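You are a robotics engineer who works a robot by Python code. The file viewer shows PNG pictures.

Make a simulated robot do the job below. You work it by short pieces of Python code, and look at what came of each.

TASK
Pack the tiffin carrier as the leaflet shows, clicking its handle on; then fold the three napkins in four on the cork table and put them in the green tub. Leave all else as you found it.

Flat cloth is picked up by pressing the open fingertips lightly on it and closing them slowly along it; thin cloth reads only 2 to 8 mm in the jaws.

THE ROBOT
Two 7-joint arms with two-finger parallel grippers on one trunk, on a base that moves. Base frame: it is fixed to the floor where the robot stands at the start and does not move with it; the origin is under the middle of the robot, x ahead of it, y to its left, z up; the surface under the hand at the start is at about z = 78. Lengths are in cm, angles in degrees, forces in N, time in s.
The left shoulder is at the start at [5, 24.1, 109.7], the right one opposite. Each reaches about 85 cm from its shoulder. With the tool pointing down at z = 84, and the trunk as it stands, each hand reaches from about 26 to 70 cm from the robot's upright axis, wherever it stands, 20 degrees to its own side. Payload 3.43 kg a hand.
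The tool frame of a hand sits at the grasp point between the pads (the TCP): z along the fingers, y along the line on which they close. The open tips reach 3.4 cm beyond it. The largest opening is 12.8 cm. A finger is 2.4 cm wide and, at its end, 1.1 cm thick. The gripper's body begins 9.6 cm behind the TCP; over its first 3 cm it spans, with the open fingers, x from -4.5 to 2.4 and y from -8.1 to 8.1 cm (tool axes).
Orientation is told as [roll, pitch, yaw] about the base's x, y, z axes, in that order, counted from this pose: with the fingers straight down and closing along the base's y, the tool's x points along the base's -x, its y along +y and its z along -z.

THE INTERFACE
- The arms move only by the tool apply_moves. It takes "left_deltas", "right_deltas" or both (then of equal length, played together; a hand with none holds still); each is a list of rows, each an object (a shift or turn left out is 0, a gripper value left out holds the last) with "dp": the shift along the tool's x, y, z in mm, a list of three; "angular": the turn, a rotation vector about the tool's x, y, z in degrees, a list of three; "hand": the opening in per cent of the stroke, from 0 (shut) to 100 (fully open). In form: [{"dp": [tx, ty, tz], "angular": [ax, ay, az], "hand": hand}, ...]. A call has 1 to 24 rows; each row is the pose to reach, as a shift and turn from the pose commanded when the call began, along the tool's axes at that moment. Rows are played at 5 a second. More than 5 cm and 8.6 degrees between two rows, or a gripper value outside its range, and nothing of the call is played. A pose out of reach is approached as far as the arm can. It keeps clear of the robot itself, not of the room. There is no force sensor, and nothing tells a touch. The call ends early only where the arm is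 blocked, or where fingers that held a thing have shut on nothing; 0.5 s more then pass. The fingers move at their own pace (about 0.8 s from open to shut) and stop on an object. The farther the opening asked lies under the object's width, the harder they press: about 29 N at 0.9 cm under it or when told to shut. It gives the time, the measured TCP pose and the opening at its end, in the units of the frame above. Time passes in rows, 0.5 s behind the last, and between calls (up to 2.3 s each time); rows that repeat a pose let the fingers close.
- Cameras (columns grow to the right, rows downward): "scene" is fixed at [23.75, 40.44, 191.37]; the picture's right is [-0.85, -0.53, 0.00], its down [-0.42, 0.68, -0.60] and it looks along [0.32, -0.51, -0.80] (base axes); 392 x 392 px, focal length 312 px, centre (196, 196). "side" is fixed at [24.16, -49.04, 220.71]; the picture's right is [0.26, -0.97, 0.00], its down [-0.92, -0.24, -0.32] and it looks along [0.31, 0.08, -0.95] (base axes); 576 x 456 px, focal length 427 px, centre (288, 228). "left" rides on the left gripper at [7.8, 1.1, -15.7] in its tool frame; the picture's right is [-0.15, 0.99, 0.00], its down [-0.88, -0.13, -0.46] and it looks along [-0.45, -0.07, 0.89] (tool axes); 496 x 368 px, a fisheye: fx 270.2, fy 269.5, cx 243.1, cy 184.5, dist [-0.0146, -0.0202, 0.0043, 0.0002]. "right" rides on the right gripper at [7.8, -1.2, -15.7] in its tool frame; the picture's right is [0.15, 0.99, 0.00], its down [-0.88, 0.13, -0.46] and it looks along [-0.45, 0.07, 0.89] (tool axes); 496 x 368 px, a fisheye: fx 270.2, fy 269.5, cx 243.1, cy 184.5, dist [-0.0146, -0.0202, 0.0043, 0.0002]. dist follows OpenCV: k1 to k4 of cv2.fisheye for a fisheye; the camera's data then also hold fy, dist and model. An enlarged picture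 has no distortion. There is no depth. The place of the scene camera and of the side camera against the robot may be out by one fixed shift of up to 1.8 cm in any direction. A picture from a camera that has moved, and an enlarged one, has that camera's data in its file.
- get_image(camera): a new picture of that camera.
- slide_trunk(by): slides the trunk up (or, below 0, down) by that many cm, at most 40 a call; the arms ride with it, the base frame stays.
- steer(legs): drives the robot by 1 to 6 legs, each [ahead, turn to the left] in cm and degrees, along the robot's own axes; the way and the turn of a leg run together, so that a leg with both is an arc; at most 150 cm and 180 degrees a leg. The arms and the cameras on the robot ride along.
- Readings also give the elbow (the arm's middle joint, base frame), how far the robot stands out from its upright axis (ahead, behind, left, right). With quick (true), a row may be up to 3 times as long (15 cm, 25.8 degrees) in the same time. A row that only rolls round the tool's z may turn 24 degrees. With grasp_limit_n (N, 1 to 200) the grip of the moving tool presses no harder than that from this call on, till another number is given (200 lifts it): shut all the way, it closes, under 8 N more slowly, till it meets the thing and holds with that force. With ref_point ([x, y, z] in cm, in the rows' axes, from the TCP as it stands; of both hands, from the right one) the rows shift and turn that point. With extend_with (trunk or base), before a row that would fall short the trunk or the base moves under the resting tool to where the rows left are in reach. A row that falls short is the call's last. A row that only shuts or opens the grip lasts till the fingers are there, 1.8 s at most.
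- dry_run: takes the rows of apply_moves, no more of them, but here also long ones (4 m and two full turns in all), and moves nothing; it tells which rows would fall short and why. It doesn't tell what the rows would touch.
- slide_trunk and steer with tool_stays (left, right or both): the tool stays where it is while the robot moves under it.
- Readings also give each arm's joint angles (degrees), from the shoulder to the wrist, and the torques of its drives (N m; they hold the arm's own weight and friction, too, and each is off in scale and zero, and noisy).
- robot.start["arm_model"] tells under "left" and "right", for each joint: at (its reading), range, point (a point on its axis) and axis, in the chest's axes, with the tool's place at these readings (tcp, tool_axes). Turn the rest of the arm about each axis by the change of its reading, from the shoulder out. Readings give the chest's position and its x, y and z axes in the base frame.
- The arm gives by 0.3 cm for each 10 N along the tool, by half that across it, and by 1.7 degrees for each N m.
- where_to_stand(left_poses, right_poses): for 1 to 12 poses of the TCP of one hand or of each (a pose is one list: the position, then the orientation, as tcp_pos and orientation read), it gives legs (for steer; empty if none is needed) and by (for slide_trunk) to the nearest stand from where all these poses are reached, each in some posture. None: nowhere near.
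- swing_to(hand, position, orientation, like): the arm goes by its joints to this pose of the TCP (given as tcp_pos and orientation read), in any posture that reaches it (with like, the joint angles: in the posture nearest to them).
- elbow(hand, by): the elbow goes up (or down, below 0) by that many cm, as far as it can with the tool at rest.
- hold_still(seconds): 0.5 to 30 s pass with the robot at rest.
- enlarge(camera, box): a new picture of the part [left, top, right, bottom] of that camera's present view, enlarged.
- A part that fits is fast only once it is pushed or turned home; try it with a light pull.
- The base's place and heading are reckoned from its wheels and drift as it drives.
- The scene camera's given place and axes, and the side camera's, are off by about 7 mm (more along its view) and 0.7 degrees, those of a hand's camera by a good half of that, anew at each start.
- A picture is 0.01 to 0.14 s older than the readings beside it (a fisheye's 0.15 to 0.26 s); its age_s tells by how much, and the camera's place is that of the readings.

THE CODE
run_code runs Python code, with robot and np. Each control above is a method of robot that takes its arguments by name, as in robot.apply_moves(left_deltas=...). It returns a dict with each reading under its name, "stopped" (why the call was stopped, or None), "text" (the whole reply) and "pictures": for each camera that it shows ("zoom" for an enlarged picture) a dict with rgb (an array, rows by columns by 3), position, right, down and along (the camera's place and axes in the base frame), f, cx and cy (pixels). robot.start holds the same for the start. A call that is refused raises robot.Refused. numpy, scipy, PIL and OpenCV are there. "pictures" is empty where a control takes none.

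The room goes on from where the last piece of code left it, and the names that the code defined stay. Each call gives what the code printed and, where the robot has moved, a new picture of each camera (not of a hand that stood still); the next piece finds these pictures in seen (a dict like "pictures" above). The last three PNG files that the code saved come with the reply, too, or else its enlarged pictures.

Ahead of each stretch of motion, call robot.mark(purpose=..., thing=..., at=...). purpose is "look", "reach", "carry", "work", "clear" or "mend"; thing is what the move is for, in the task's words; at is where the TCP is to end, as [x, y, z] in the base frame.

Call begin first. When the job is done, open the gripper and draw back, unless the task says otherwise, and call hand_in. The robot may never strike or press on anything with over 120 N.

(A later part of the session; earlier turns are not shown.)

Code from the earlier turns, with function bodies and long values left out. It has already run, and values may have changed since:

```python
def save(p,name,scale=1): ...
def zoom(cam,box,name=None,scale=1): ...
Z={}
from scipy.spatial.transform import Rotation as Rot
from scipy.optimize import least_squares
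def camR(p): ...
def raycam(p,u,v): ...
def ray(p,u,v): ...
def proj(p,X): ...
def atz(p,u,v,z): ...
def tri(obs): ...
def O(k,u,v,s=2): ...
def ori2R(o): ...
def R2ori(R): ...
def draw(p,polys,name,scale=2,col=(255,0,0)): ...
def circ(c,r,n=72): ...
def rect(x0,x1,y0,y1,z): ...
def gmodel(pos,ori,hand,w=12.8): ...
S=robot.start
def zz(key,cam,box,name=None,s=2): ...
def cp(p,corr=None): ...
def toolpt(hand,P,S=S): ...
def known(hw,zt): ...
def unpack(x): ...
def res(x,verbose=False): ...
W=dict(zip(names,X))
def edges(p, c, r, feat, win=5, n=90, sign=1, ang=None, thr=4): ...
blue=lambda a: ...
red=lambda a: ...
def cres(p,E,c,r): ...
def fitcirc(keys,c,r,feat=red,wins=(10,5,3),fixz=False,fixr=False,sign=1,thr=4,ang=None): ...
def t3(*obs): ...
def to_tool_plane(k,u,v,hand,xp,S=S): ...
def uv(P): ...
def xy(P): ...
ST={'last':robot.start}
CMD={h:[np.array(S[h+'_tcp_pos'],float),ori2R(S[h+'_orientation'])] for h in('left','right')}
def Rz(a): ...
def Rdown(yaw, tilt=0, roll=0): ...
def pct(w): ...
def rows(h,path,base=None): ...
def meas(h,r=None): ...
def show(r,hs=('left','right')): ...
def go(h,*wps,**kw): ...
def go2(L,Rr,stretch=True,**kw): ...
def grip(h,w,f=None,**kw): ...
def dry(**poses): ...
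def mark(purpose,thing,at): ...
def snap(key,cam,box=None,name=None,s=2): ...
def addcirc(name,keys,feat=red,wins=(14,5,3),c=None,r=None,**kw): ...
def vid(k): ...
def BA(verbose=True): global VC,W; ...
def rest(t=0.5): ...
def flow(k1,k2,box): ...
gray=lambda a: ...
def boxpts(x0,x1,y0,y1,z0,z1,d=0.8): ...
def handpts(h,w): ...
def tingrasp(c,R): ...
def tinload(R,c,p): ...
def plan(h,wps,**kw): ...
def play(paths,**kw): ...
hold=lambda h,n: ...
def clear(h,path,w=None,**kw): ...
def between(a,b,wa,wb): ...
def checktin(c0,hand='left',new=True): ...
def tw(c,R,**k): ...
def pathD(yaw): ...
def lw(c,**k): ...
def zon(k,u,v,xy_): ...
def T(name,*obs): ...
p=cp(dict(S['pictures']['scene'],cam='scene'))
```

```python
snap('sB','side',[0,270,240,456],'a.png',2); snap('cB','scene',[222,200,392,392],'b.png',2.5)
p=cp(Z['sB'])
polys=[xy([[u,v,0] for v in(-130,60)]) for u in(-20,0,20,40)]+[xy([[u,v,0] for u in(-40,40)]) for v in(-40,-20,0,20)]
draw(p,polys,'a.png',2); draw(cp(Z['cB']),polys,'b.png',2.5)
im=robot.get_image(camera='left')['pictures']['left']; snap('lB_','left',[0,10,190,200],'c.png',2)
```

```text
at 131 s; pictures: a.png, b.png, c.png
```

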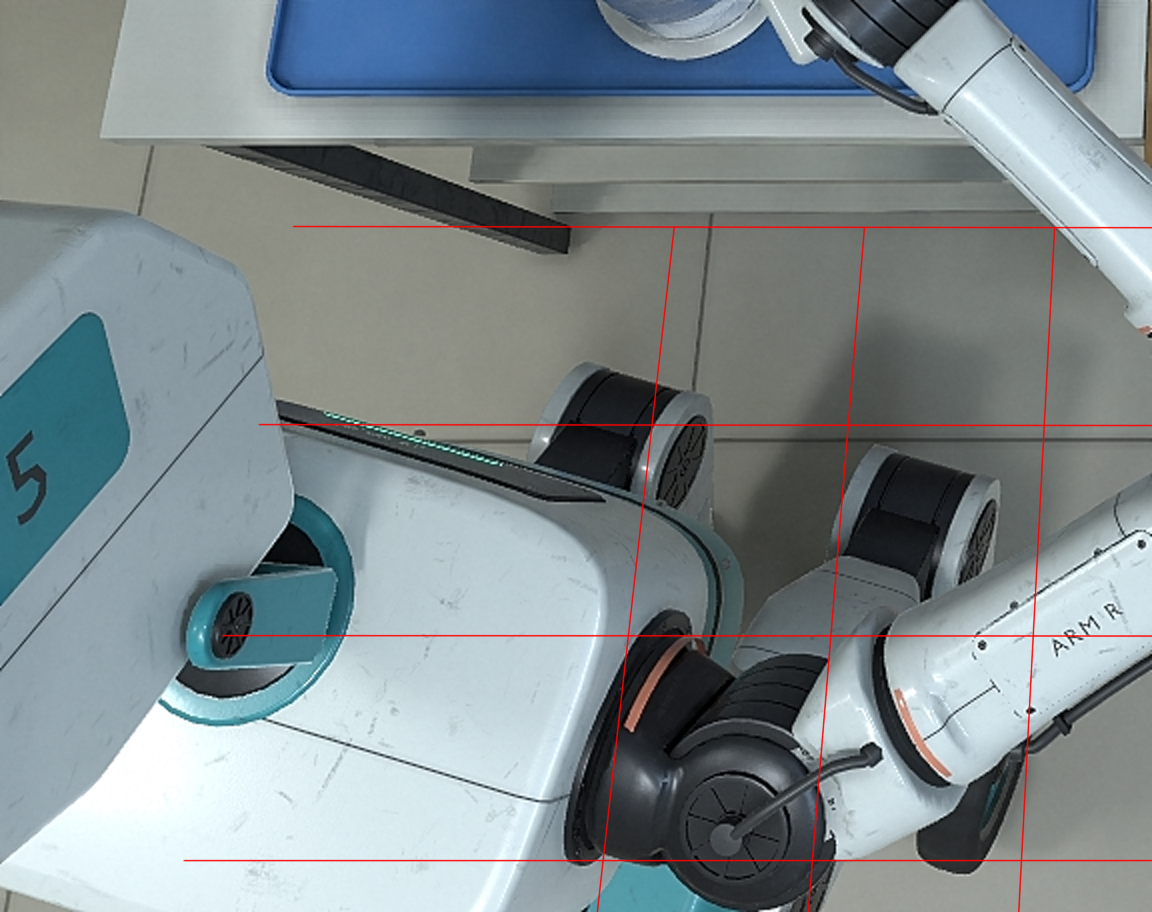

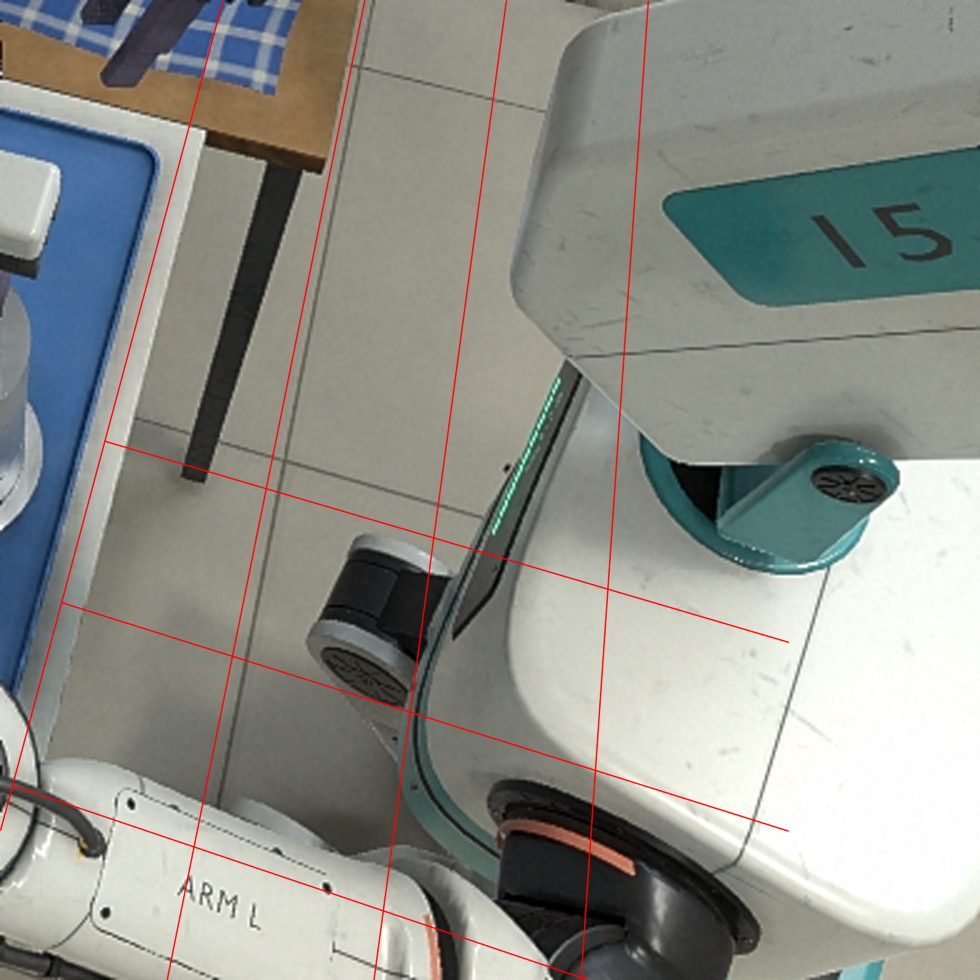

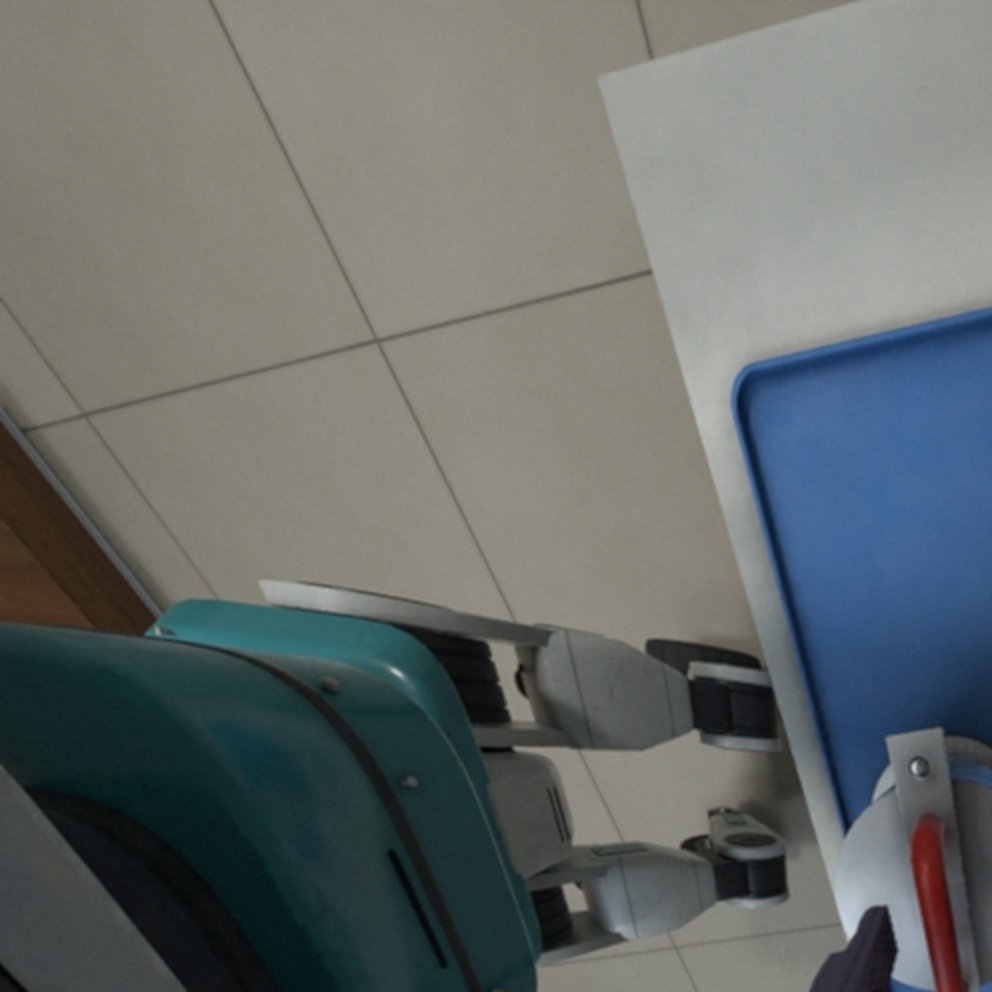

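```python
AM=S['arm_model']
def fk(h,q,full=False):
    m=AM[h]; R=np.eye(3); t=np.zeros(3); pts=[]
    for a,p,q0,qq in zip(m['axis'],m['point'],m['at'],q):
        p=np.array(p);pts.append(R@p+t); a=np.array(a)/np.linalg.norm(a); Rj=Rot.from_rotvec(a*np.radians(qq-q0)).as_matrix()
        t=R@(p-Rj@p)+t; R=R@Rj
    P=R@np.array(m['tcp'])+t; Q=R@np.array(m['tool_axes']).T
    return (P,Q,np.array(pts)) if full else (P,Q)
print(fk('right',ST['last']['right_joint angles'])[0]+[0,0,109.78],ST['last']['right_tcp_pos'])
QN={'left':np.array([105,35,-100,85,105,-88,-20.]),'right':np.array([98,25,-92,80,-85,85,-100.])}
def ik(h,p,R,chest,head,q0=None):
    Rc=Rz(head); p=Rc.T@(np.array(p)-chest); R=Rc.T@R; rg=np.array(AM[h]['range']); best=None
    for j7 in((-120,-20,80) if q0 is None else (None,)):
        s0=QN[h].copy() if q0 is None else np.array(q0,float)
        if j7 is not None: s0[6]=j7
        def f(q):
            P,Q=fk(h,q); return np.r_[P-p,Rot.from_matrix(Q@R.T).as_rotvec(degrees=True)*0.5,(q-QN[h])[[0,2,4]]*0.004]
        s=least_squares(f,np.clip(s0,rg[:,0]+3,rg[:,1]-3),bounds=(rg[:,0]+2,rg[:,1]-2),max_nfev=40)
        if best is None or s.cost<best.cost-1e-3: best=s
    P,Q,pts=fk(h,best.x,True)
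    return best.x,np.linalg.norm(best.fun[:6]),pts@Rc.T+chest
def Rt(yaw,tilt=0,lean=0,leandir=0):
    # table-frame yaw; lean: tool pointing toward table direction leandir (wrist behind it)
    d=np.radians(leandir+15); ax=np.array([np.sin(d),-np.cos(d),0])
    return Rot.from_rotvec(ax*np.radians(lean)).as_matrix()@Rdown(yaw+15,tilt)
def tip(P,R): return xy(P)-3.4*R[:,2]
print(Rt(-90,0,35,0)[:,2])
tests=[('left',[45,-44.5,78],Rt(-90)),('right',[45,-69,78],Rt(-90)),('left',[33,-85,78],Rt(-90)),('left',[49,-85,78],Rt(-90)),('right',[33,-100,78],Rt(-90)),('right',[49,-101,78],Rt(-90)),
('left',[59.5,-85,78],Rt(0,20)),('right',[59.5,-100,78],Rt(0,20)),('left',[42,-58,110],Rt(-90)),('right',[42,-84,110],Rt(-90)),('left',[30,-55,78],Rt(-90)),('right',[30,-80,78],Rt(-90)),
('right',[76,-101,112],Rt(-95,0,35,-8)),('right',[76,-114,112],Rt(-95,0,35,-12)),('right',[62,-105,132],Rt(-95,0,45,-10))]
for (cu,cv,hd,cz) in((3,-70,-8,110),(3,-70,-8,120),(6,-73,-5,118)):
    ch=xy([cu,cv,cz]); print(cu,cv,hd,cz)
    for h,P,R in tests:
        q,e,pts=ik(h,tip(P,R),R,ch,hd+15); print('  ',h,P,q.round(0),round(e,1),'elb',uv(pts[3]).round(0))
```

```text
[ 46.92 -15.   105.99] [46.93, -15.04, 105.98]
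[ 0.55  0.15 -0.82]
3 -70 -8 110
   left [45, -44.5, 78] [  98.   69. -109.  120.   87.  -78.  -32.] 0.0 elb [ 28. -21. 111.]
   right [45, -69, 78] [  91.    0. -100.   84.  -88.   80.  -15.] 0.0 elb [ 36. -97. 110.]
   left [33, -85, 78] [ 102.   -9. -109.   95.  101.  -69.   18.] 0.0 elb [ 40. -58. 116.]
   left [49, -85, 78] [  95.   -8. -108.   64.  103.  -75.  -13.] 0.0 elb [ 41. -57. 112.]
   right [33, -100, 78] [  90.   66. -101.  130.  -97.   82.  -33.] 0.0 elb [  15. -124.  110.]
   right [49, -101, 78] [  91.   45. -100.   92.  -90.   81.  -51.] 0.0 elb [  25. -118.  110.]
   left [59.5, -85, 78] [  98.  -11. -118.   59.   92.  -65.   81.] 0.0 elb [ 40. -59. 113.]
   right [59.5, -100, 78] [  92.   41. -105.   89. -102.   62. -136.] 0.0 elb [  26. -117.  110.]
   left [42, -58, 110] [ 124.   39.  -81.  100.  123. -113.  -13.] 0.0 elb [ 34. -32. 124.]
   right [42, -84, 110] [119.  22. -78.  86. -63. 113. -25.] 0.0 elb [  29. -108.  124.]
   left [30, -55, 78] [ 101.   50. -115.  142.   83.  -75.    9.] 2.1 elb [ 35. -27. 113.]
   right [30, -80, 78] [  93.   24. -103.  129.  -96.   79.    7.] 0.0 elb [  32. -109.  111.]
   right [76, -101, 112] [113.   0. -94.   7. -88.  78. -86.] 0.0 elb [ 33. -97. 122.]
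   right [76, -114, 112] [113.  11. -92.   7. -89.  75. -97.] 1.7 elb [  32. -102.  122.]
   right [62, -105, 132] [134.  27. -85.  51. -95.  94. -70.] 0.0 elb [  23. -109.  130.]
3 -70 -8 120
   left [45, -44.5, 78] [  89.   64. -119.  113.   77.  -63.  -29.] 0.0 elb [ 30. -22. 119.]
   right [45, -69, 78] [  83.   -3. -110.   77.  -92.   69.  -16.] 0.0 elb [ 35. -95. 116.]
   left [33, -85, 78] [  95.  -15. -122.   89.   96.  -57.   19.] 0.0 elb [ 39. -61. 121.]
   left [49, -85, 78] [  85.  -11. -116.   56.  100.  -67.  -15.] 0.0 elb [ 40. -59. 117.]
   right [33, -100, 78] [  81.   61. -111.  123. -111.   69.  -31.] 0.0 elb [  17. -123.  117.]
   right [49, -101, 78] [  83.   41. -107.   86.  -94.   68.  -51.] 0.0 elb [  26. -117.  116.]
   left [59.5, -85, 78] [  86.  -16. -126.   50.   89.  -56.   81.] 0.0 elb [ 39. -61. 117.]
   right [59.5, -100, 78] [  84.   37. -112.   81. -107.   49. -133.] 0.0 elb [  28. -115.  116.]
   left [42, -58, 110] [ 116.   45.  -87.  113.  115. -101.  -10.] 0.0 elb [ 35. -30. 130.]
   right [42, -84, 110] [106.  26. -78. 100. -72. 106. -21.] 0.0 elb [  30. -110.  128.]
   left [30, -55, 78] [  84.   49. -124.  139.   57.  -69.   15.] 0.0 elb [ 36. -28. 117.]
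   right [30, -80, 78] [  85.   20. -117.  122. -111.   69.    9.] 0.0 elb [  33. -108.  116.]
   right [76, -101, 112] [107.  18. -97.  44. -94.  69. -65.] 0.0 elb [  32. -106.  128.]
   right [76, -114, 112] [105.  21. -95.  27. -90.  68. -86.] 0.0 elb [  32. -108.  127.]
   right [62, -105, 132] [125.  40. -84.  77. -99.  89. -56.] 0.0 elb [  22. -116.  134.]
6 -73 -5 118
   left [45, -44.5, 78] [  91.   68. -117.  118.   77.  -67.  -33.] 0.0 elb [ 29. -22. 117.]
   right [45, -69, 78] [  86.   -3. -110.   85.  -92.   70.   -7.] 0.0 elb [ 40. -97. 115.]
   left [33, -85, 78] [  99.  -15. -121.   99.   95.  -56.   24.] 0.0 elb [ 41. -62. 122.]
   left [49, -85, 78] [  90.   -8. -116.   70.  100.  -65.   -9.] 0.0 elb [ 43. -58. 117.]
   right [33, -100, 78] [  81.   65. -111.  134. -114.   72.  -21.] 0.0 elb [  21. -126.  115.]
   right [49, -101, 78] [  85.   48. -107.  100.  -97.   70.  -41.] 0.0 elb [  29. -121.  115.]
   left [59.5, -85, 78] [  93.  -13. -126.   65.   87.  -56.   89.] 0.0 elb [ 42. -60. 118.]
   right [59.5, -100, 78] [  85.   43. -111.   96. -114.   55. -122.] 0.0 elb [  31. -119.  115.]
   left [42, -58, 110] [ 118.   47.  -85.  116.  119. -104.  -11.] 0.0 elb [ 35. -30. 129.]
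   right [42, -84, 110] [108.  26. -75. 105. -68. 107. -11.] 0.0 elb [  35. -112.  127.]
   left [30, -55, 78] [  87.   52. -125.  142.   60.  -70.   11.] 1.3 elb [ 35. -28. 116.]
   right [30, -80, 78] [  87.   16. -116.  128. -110.   71.   21.] 0.0 elb [  38. -107.  115.]
   right [76, -101, 112] [110.  27. -95.  62. -98.  74. -53.] 0.0 elb [  35. -112.  128.]
   right [76, -114, 112] [109.  36. -95.  55. -96.  73. -70.] 0.0 elb [  32. -116.  126.]
   right [62, -105, 132] [127.  42. -80.  84. -99.  96. -50.] 0.0 elb [  26. -119.  133.]
at 131 s; pictures: none, as the robot has not moved
```

```python
def sync(r=None):
    if r is not None: ST['last']=r
    for h in('left','right'): CMD[h]=list(meas(h))
mark('clear','handle',[47.5,6.7,111.5])
r=robot.slide_trunk(by=8); ST['last']=r
for h in('left','right'): CMD[h][0]=CMD[h][0]+[0,0,8]
show(r)
L0=np.array([36.5,27.8,111]); R0_=np.array([39.9,3.6,113])
a=plan('left',[dict(p=L0,R=Rdown(-82))]); b=plan('right',[dict(p=R0_,R=Rdown(-82))]); n=max(len(a),len(b))
a=plan('left',[dict(p=L0,R=Rdown(-82))],n=12); between(a,b,5,4)
dry(left=[(p,R) for p,R,g in a]); 
snap('sz2','side',[80,205,175,290],'b.png',2)
```

```text
t 132.5 stopped: None chest [0.02, 0.0, 117.78]
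left [47.48, 6.68, 111.4] [-0.1, 0.0, -75.1] w 4.98 err [-0.01  0.01 -0.12] [-0.   0.1 -0. ] 
   q [116.6, 18.6, -96.6, 80.9, 114.6, -96.0, -13.0] tq [14.43, 1.21, 6.68, -3.33, 0.08, -0.15, 0.0] elb [31.9, 32.1, 131.0]
right [46.96, -15.0, 113.86] [0.2, -22.2, 44.6] w 3.99 err [-0.04  0.   -0.14] [ 0.3 -0.  -0.3] 
   q [111.2, 47.5, -82.9, 105.8, -75.7, 86.1, -163.1] tq [12.94, -2.69, 6.81, -2.38, -0.15, -0.34, -0.06] elb [25.8, -45.6, 126.1]
hands [14. 14. 14. 15. 15. 16. 17. 17. 18. 19. 19. 18. 15. 13. 11. 10.  9.  9.]
every row is in reach
at 132 s; pictures: scene, right, left, side, b.png
```

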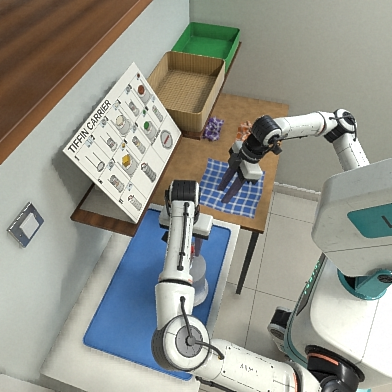

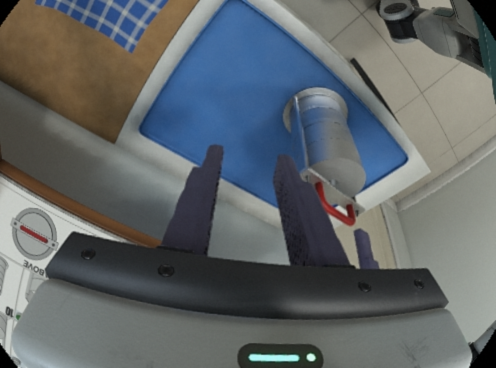

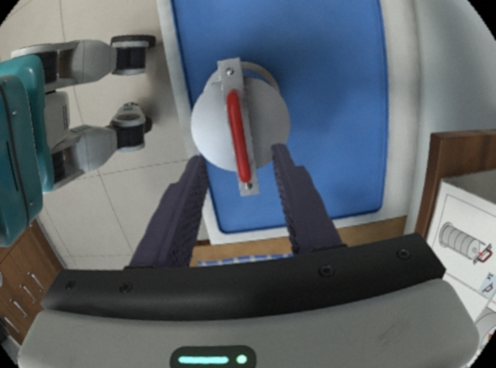

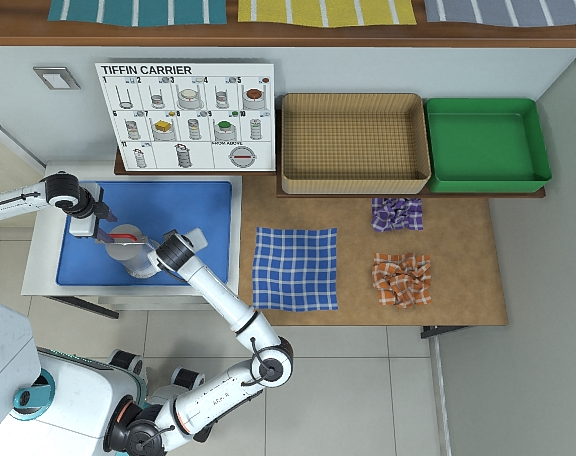

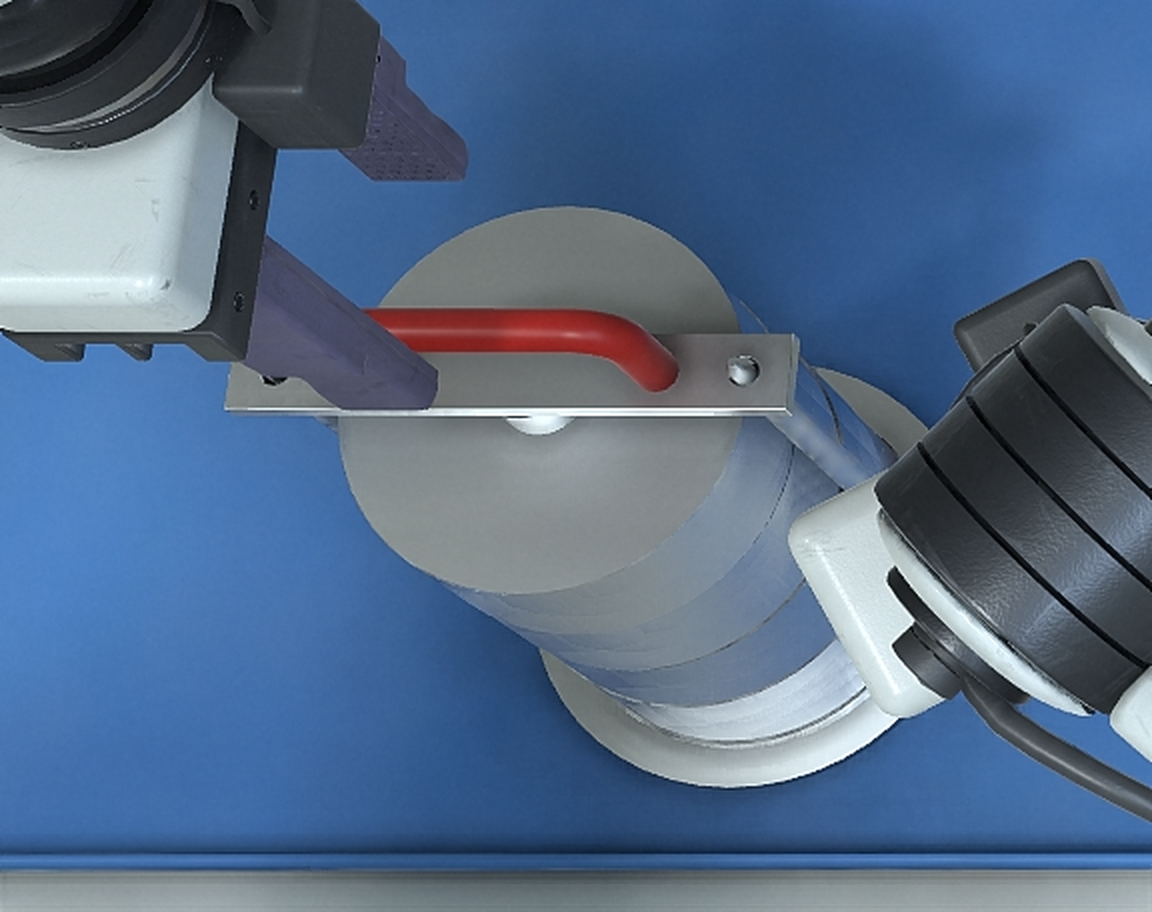

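```python
mark('reach','blue napkin',xy([45,-57,108]))
r=play({'left':a,'right':b}); print(r['stands out'])
legs=[[0,-95],[38.5,0],[40.2,102]]
# predicted end
def endpose(legs,p=(0,0),h=0):
    p=np.array(p,float)
    for d,t in legs:
        for i in range(100):
            p+=d/100*np.array([np.cos(np.radians(h+t/200)),np.sin(np.radians(h+t/200))]); h+=t/100
    return uv([p[0],p[1],0]),h-15
print(endpose(legs))
```

```text
t 136.3 stopped: None chest [0.01, 0.01, 117.73]
left [36.44, 27.77, 110.98] [0.3, -0.1, -81.9] w 4.98 err [-0.06 -0.03 -0.02] [-0.1 -0.3  0.1] 
   q [122.8, 62.4, -95.4, 115.9, 114.2, -104.3, -26.0] tq [8.32, -2.06, 5.82, -2.96, -0.05, -0.04, 0.07] elb [18.7, 50.7, 126.3]
right [39.91, 3.6, 113.04] [0.0, -0.2, -82.0] w 3.99 err [ 0.01 -0.    0.04] [-0.2 -0.   0. ] 
   q [123.3, 5.3, -96.0, 82.7, -57.0, 92.0, -21.8] tq [12.75, 2.84, 5.22, -2.63, -0.1, -0.01, 0.01] elb [31.1, -25.0, 134.6]
[47.0, 28.0, 57.0, 31.0]
(array([  4.91, -66.26,   0.  ]), -8.000000000000206)
at 136 s; pictures: scene, right, left, side
```

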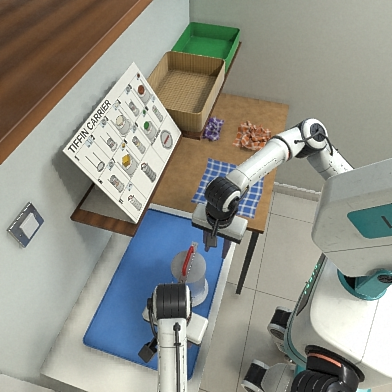

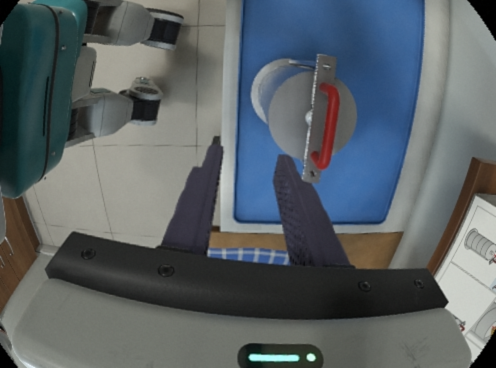

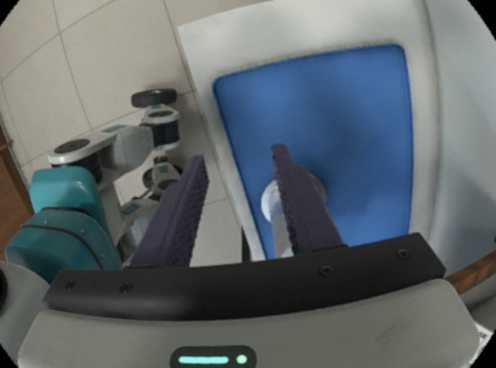

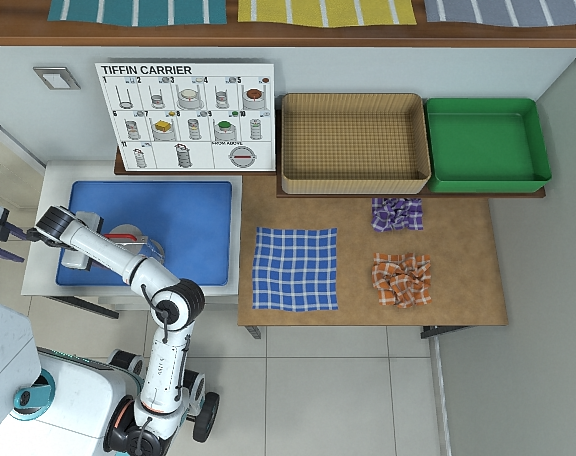

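```python
snap('rB','right',[0,0,170,210],'a.png',2)
r=robot.steer(legs=[[0,-95],[39,0]]); ST['last']=r; print(r['text'])
```

```text
clock: 142.9
left_tcp_pos: [18.95, -77.49, 110.98]
left_orientation: [0.0, 0.0, -179.0]
left_width: 4.98
left_joint angles: [122.6, 62.3, -95.3, 115.7, 114.2, -104.4, -26.4]
left_joint torques: [9.29, -2.15, 6.03, -2.48, -0.1, 0.05, 0.09]
left_elbow: [43.7, -62.6, 126.3]
right_tcp_pos: [-5.44, -78.03, 113.0]
right_orientation: [0.1, -0.2, -179.0]
right_width: 3.99
right_joint angles: [123.2, 5.3, -96.0, 82.9, -57.0, 91.8, -21.4]
right_joint torques: [12.78, 1.73, 5.73, -2.82, -0.18, -0.07, 0.02]
right_elbow: [-32.9, -66.0, 134.6]
trunk travel left (down, up): [-34.9, 5.2]
robot x, y, heading: [-4.57, -38.04, -96.7]
stands out: [47.0, 28.0, 57.0, 31.0]
chest position: [-4.38, -38.03, 117.74]
chest axes: [[-0.1169, -0.9931, 0.0005], [0.9931, -0.1169, 0.0], [0.0, 0.0005, 1.0]]
at 143 s; pictures: scene, right, left, side, a.png
```

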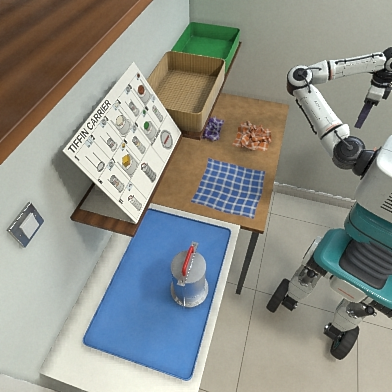

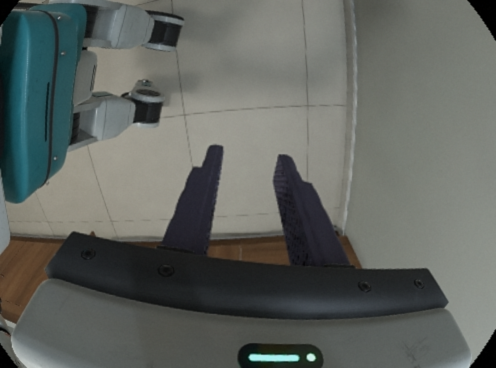

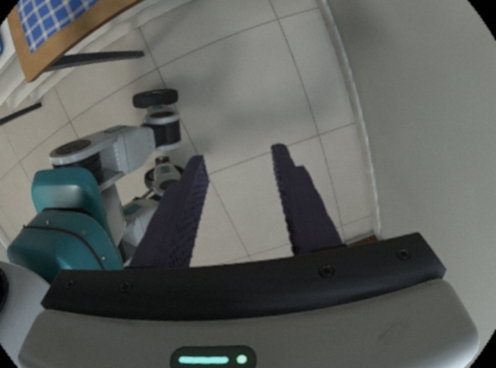

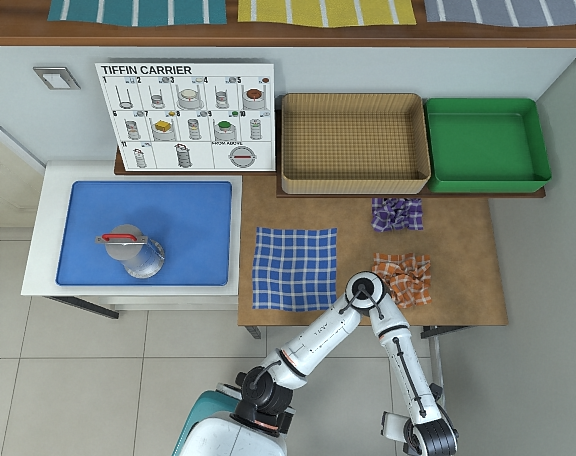

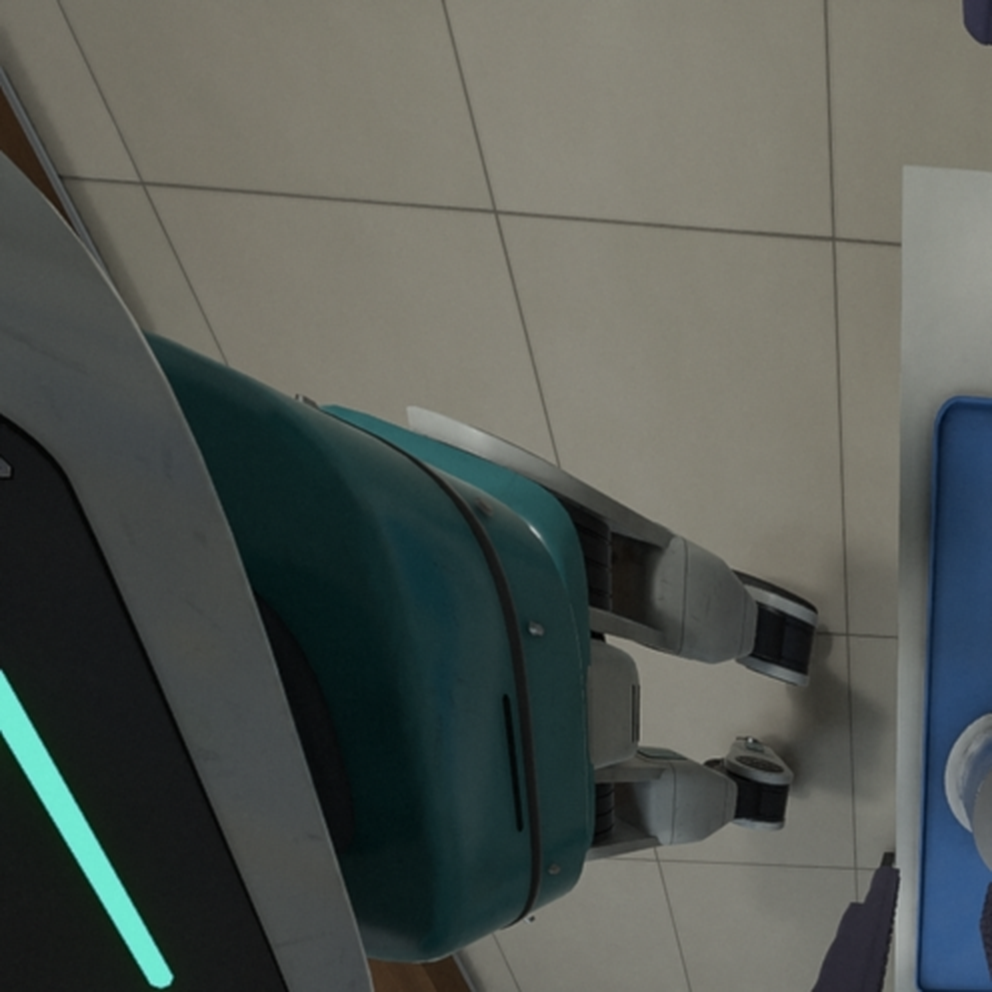

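```python
sync()
snap('rB2','right',[0,0,170,210],'a.png',2); snap('lB2','left',[0,110,190,290],'b.png',2)
snap('cR','scene',[262,30,392,160],'c.png',2.5)
r=ST['last']
draw(cp(Z['cR']),gmodel(r['left_tcp_pos'],r['left_orientation'],'left',r['left_width'])[:2],'c.png',2.5)
```

```text
at 143 s; pictures: a.png, b.png, c.png
```

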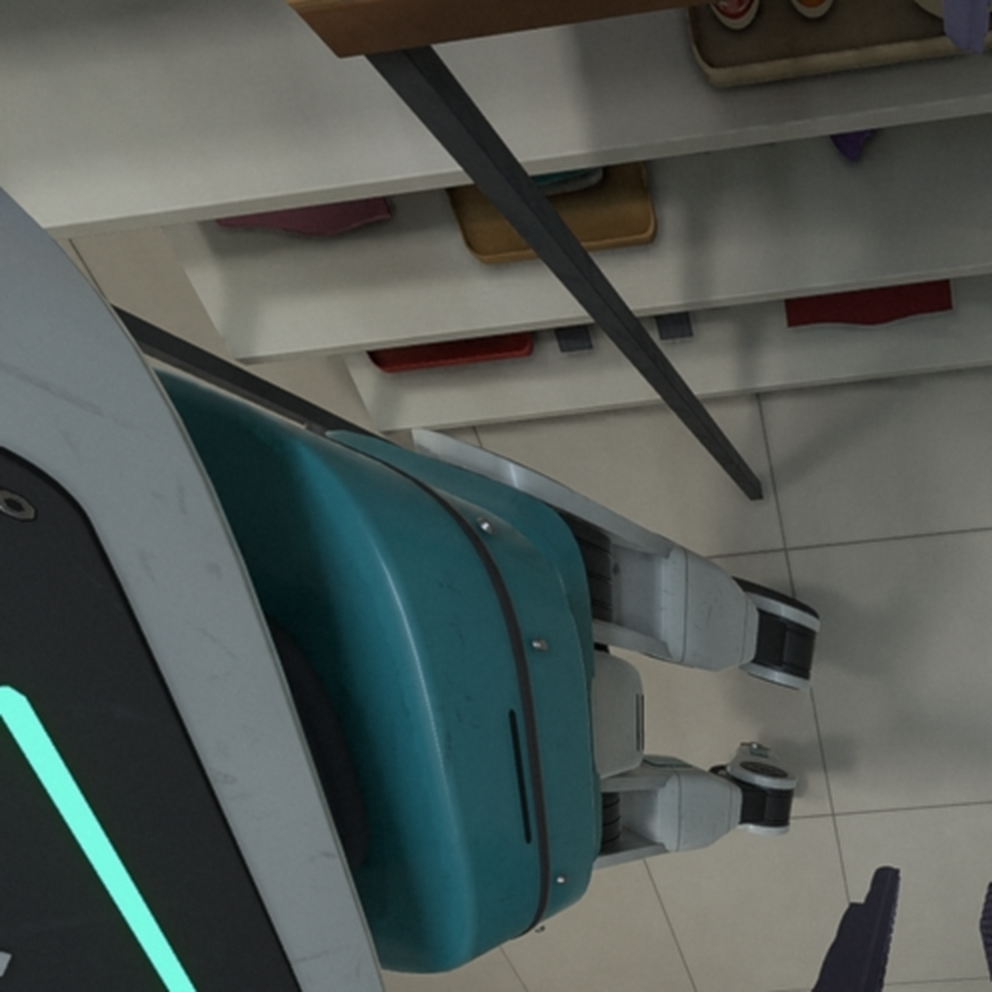

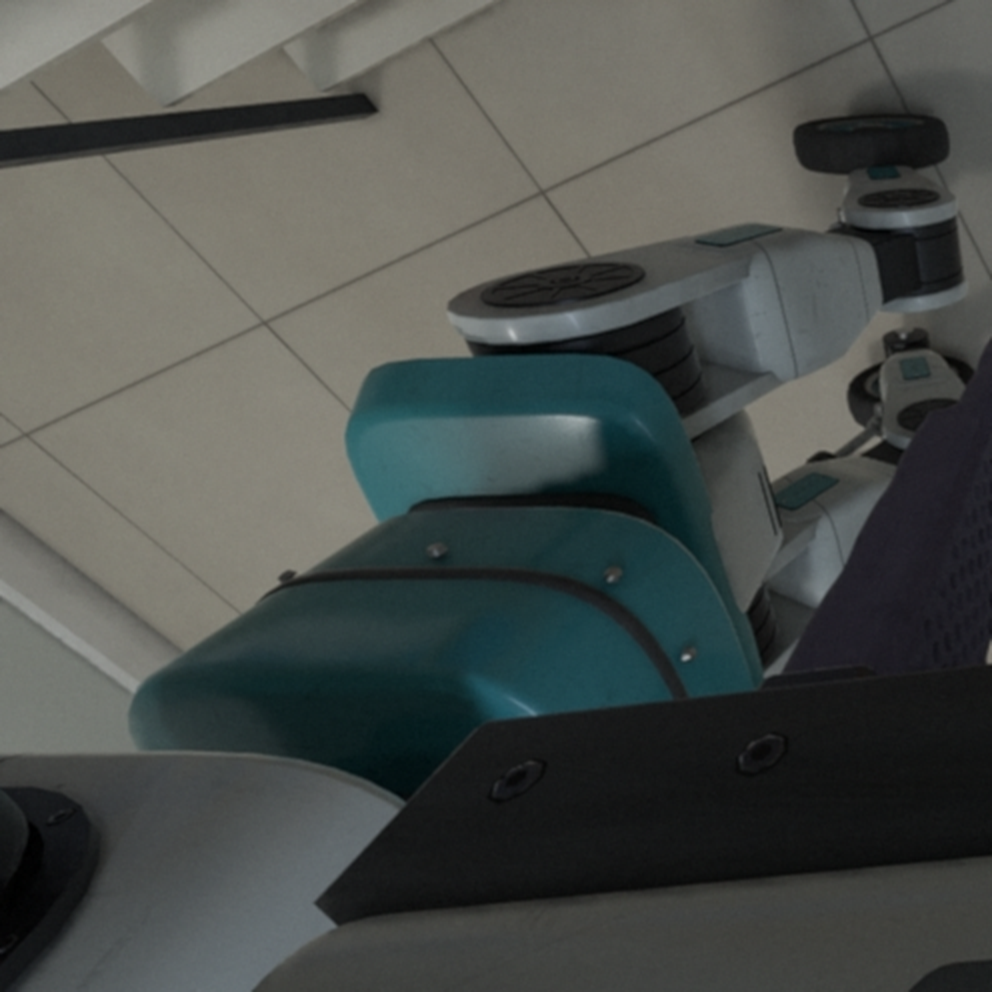

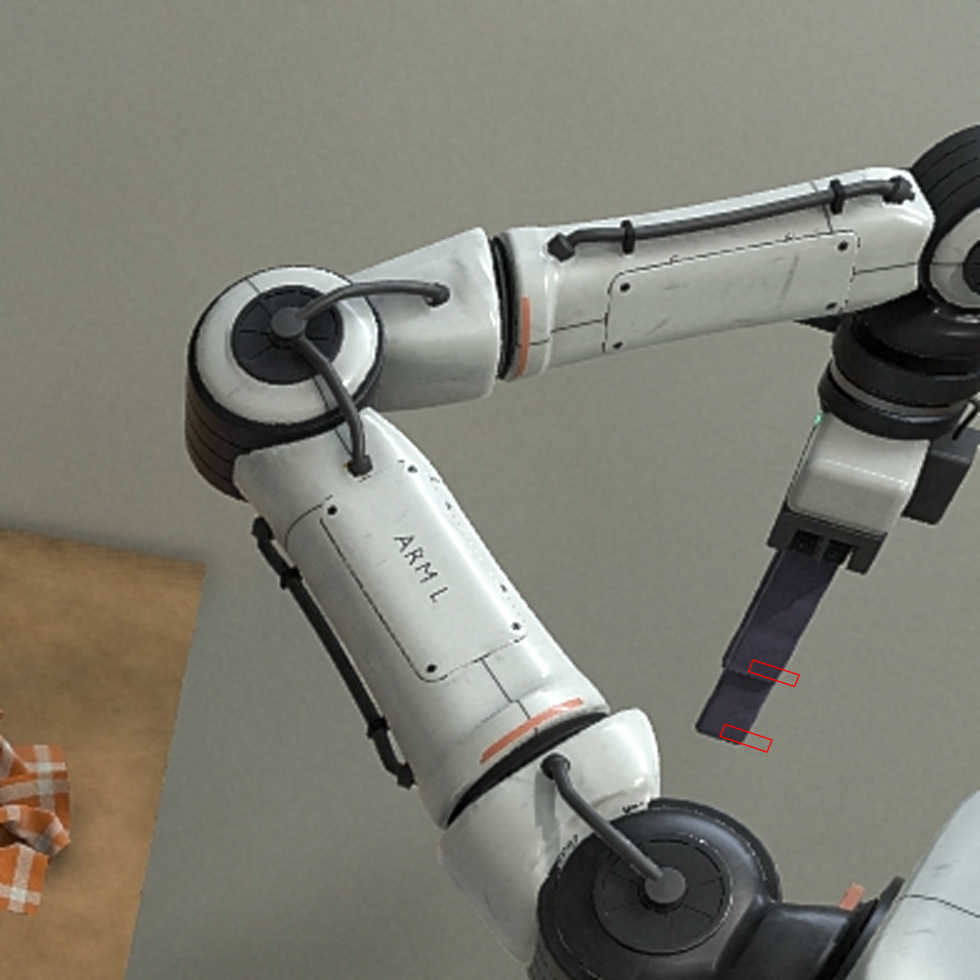

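```python
r=ST['last']; ch=np.array(r['chest position']); hd=r['robot x, y, heading'][2]
for nm,a_,b_ in(('screw1',(485,525),(613,574)),('screw2',(539,645),(688,655)),('vent',(641,722),(771,505)),('knee',(815,650),(962,250))):
    P,e=t3(('rB2',*a_),('lB2',*b_)); print(nm,Rz(hd).T@(P-[ch[0],ch[1],0]),e)
p=cp(Z['rB2']); print('leg foot',uv(atz(p,757/2,497/2,0)),'corner',uv(atz(p,292/2,3/2,77.7)))
for z in(10,25,40,55): print(z,uv(atz(p,900/2,376/2,z)),uv(atz(p,900/2,284/2,z)),uv(atz(p,900/2,122/2,z)))
p=cp(Z['sB'])
for z in(10,25,40,55): print(z,uv(atz(p,900/2,213/2,z)),uv(atz(p,900/2,182/2,z)))
h0=r['robot x, y, heading']
for legs in([[2,0],[40,104]],[[0,0],[40.5,104]],[[2,0],[38,104]]): print(legs,endpose(legs,h0[:2],h0[2]))
```

```text
screw1 [11.65 12.63 97.38] [0.09 0.09]
screw2 [13.79  7.6  97.4 ] [0.05 0.05]
vent [ 5.82  0.26 73.12] [0.06 0.06]
knee [17.18 13.68 45.76] [0.13 0.13]
leg foot [ 26.86 -40.1    0.  ] corner [ 25.03 -38.1   77.7 ]
10 [ 37.26 -73.62  10.  ] [ 48.01 -74.96  10.  ] [ 64.04 -76.96  10.  ]
25 [ 30.31 -73.68  25.  ] [ 39.7  -74.85  25.  ] [ 53.7 -76.6  25. ]
40 [ 23.37 -73.74  40.  ] [ 31.39 -74.75  40.  ] [ 43.36 -76.24  40.  ]
55 [ 16.42 -73.81  55.  ] [ 23.08 -74.64  55.  ] [ 33.01 -75.88  55.  ]
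10 [40.02 -5.95 10.  ] [43.13 -5.71 10.  ]
25 [37.88 -9.37 25.  ] [40.77 -9.15 25.  ]
40 [ 35.75 -12.79  40.  ] [ 38.41 -12.58  40.  ]
55 [ 33.61 -16.2   55.  ] [ 36.05 -16.02  55.  ]
[[2, 0], [40, 104]] (array([  2.52, -67.41,   0.  ]), -7.6999999999998545)
[[0, 0], [40.5, 104]] (array([  3.48, -65.92,   0.  ]), -7.6999999999998545)
[[2, 0], [38, 104]] (array([  1.65, -65.91,   0.  ]), -7.6999999999998545)
at 143 s; pictures: none, as the robot has not moved
```

```python
r=robot.steer(legs=[[41.5,102.5],[2,0]]); sync(r); print(r['text'])
h0=r['robot x, y, heading']; print(uv([h0[0],h0[1],0]),h0[2]-15)
```

```text
clock: 148.3
left_tcp_pos: [55.91, -31.27, 110.93]
left_orientation: [0.0, 0.0, -75.0]
left_width: 4.98
left_joint angles: [122.5, 62.2, -95.2, 115.7, 114.2, -104.4, -26.4]
left_joint torques: [8.74, -2.69, 6.36, -3.14, 0.01, -0.12, 0.03]
left_elbow: [35.4, -10.9, 126.3]
right_tcp_pos: [62.33, -54.78, 112.91]
right_orientation: [0.1, -0.2, -75.0]
right_width: 3.99
right_joint angles: [123.2, 5.3, -96.0, 83.0, -57.1, 91.8, -21.3]
right_joint torques: [12.49, 2.16, 5.27, -3.01, -0.09, 0.08, -0.11]
right_elbow: [57.2, -84.3, 134.6]
trunk travel left (down, up): [-34.9, 5.2]
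robot x, y, heading: [23.12, -63.2, 7.3]
stands out: [47.0, 28.0, 57.0, 31.0]
chest position: [23.26, -63.46, 117.73]
chest axes: [[0.9919, 0.1271, -0.0007], [-0.1271, 0.9919, 0.0], [0.0007, 0.0001, 1.0]]
cut short: leg 1
[  5.97 -67.03   0.  ] -7.7
at 148 s; pictures: scene, right, left, side
```

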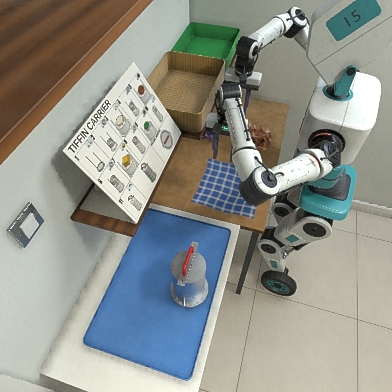

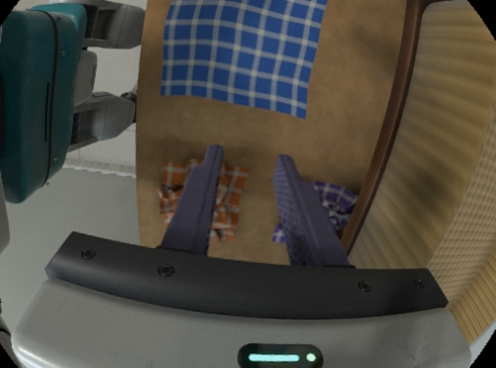

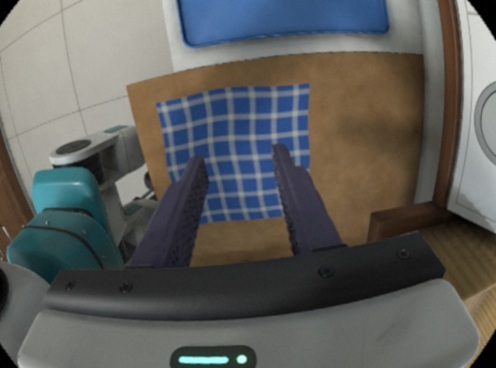

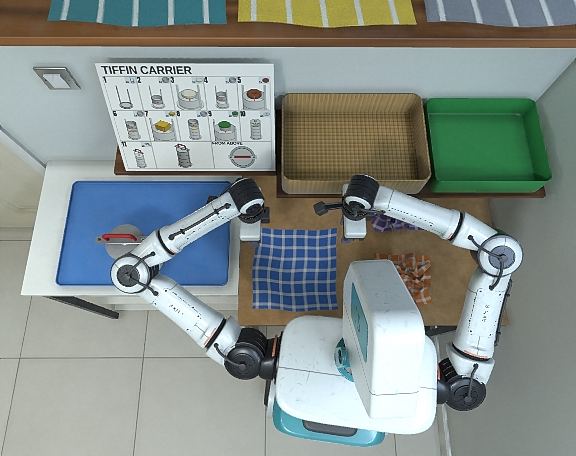

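```python
print(r['stopped'])
rest(); sync()
snap('lN','left',[115,45,335,245],'a.png',2.5); snap('rN','right',[130,0,370,250],'b.png',2.5); snap('sN2','side',[230,190,440,330],'c.png',2)
```

```text
None
at 149 s; pictures: scene, side, a.png, b.png, c.png
```

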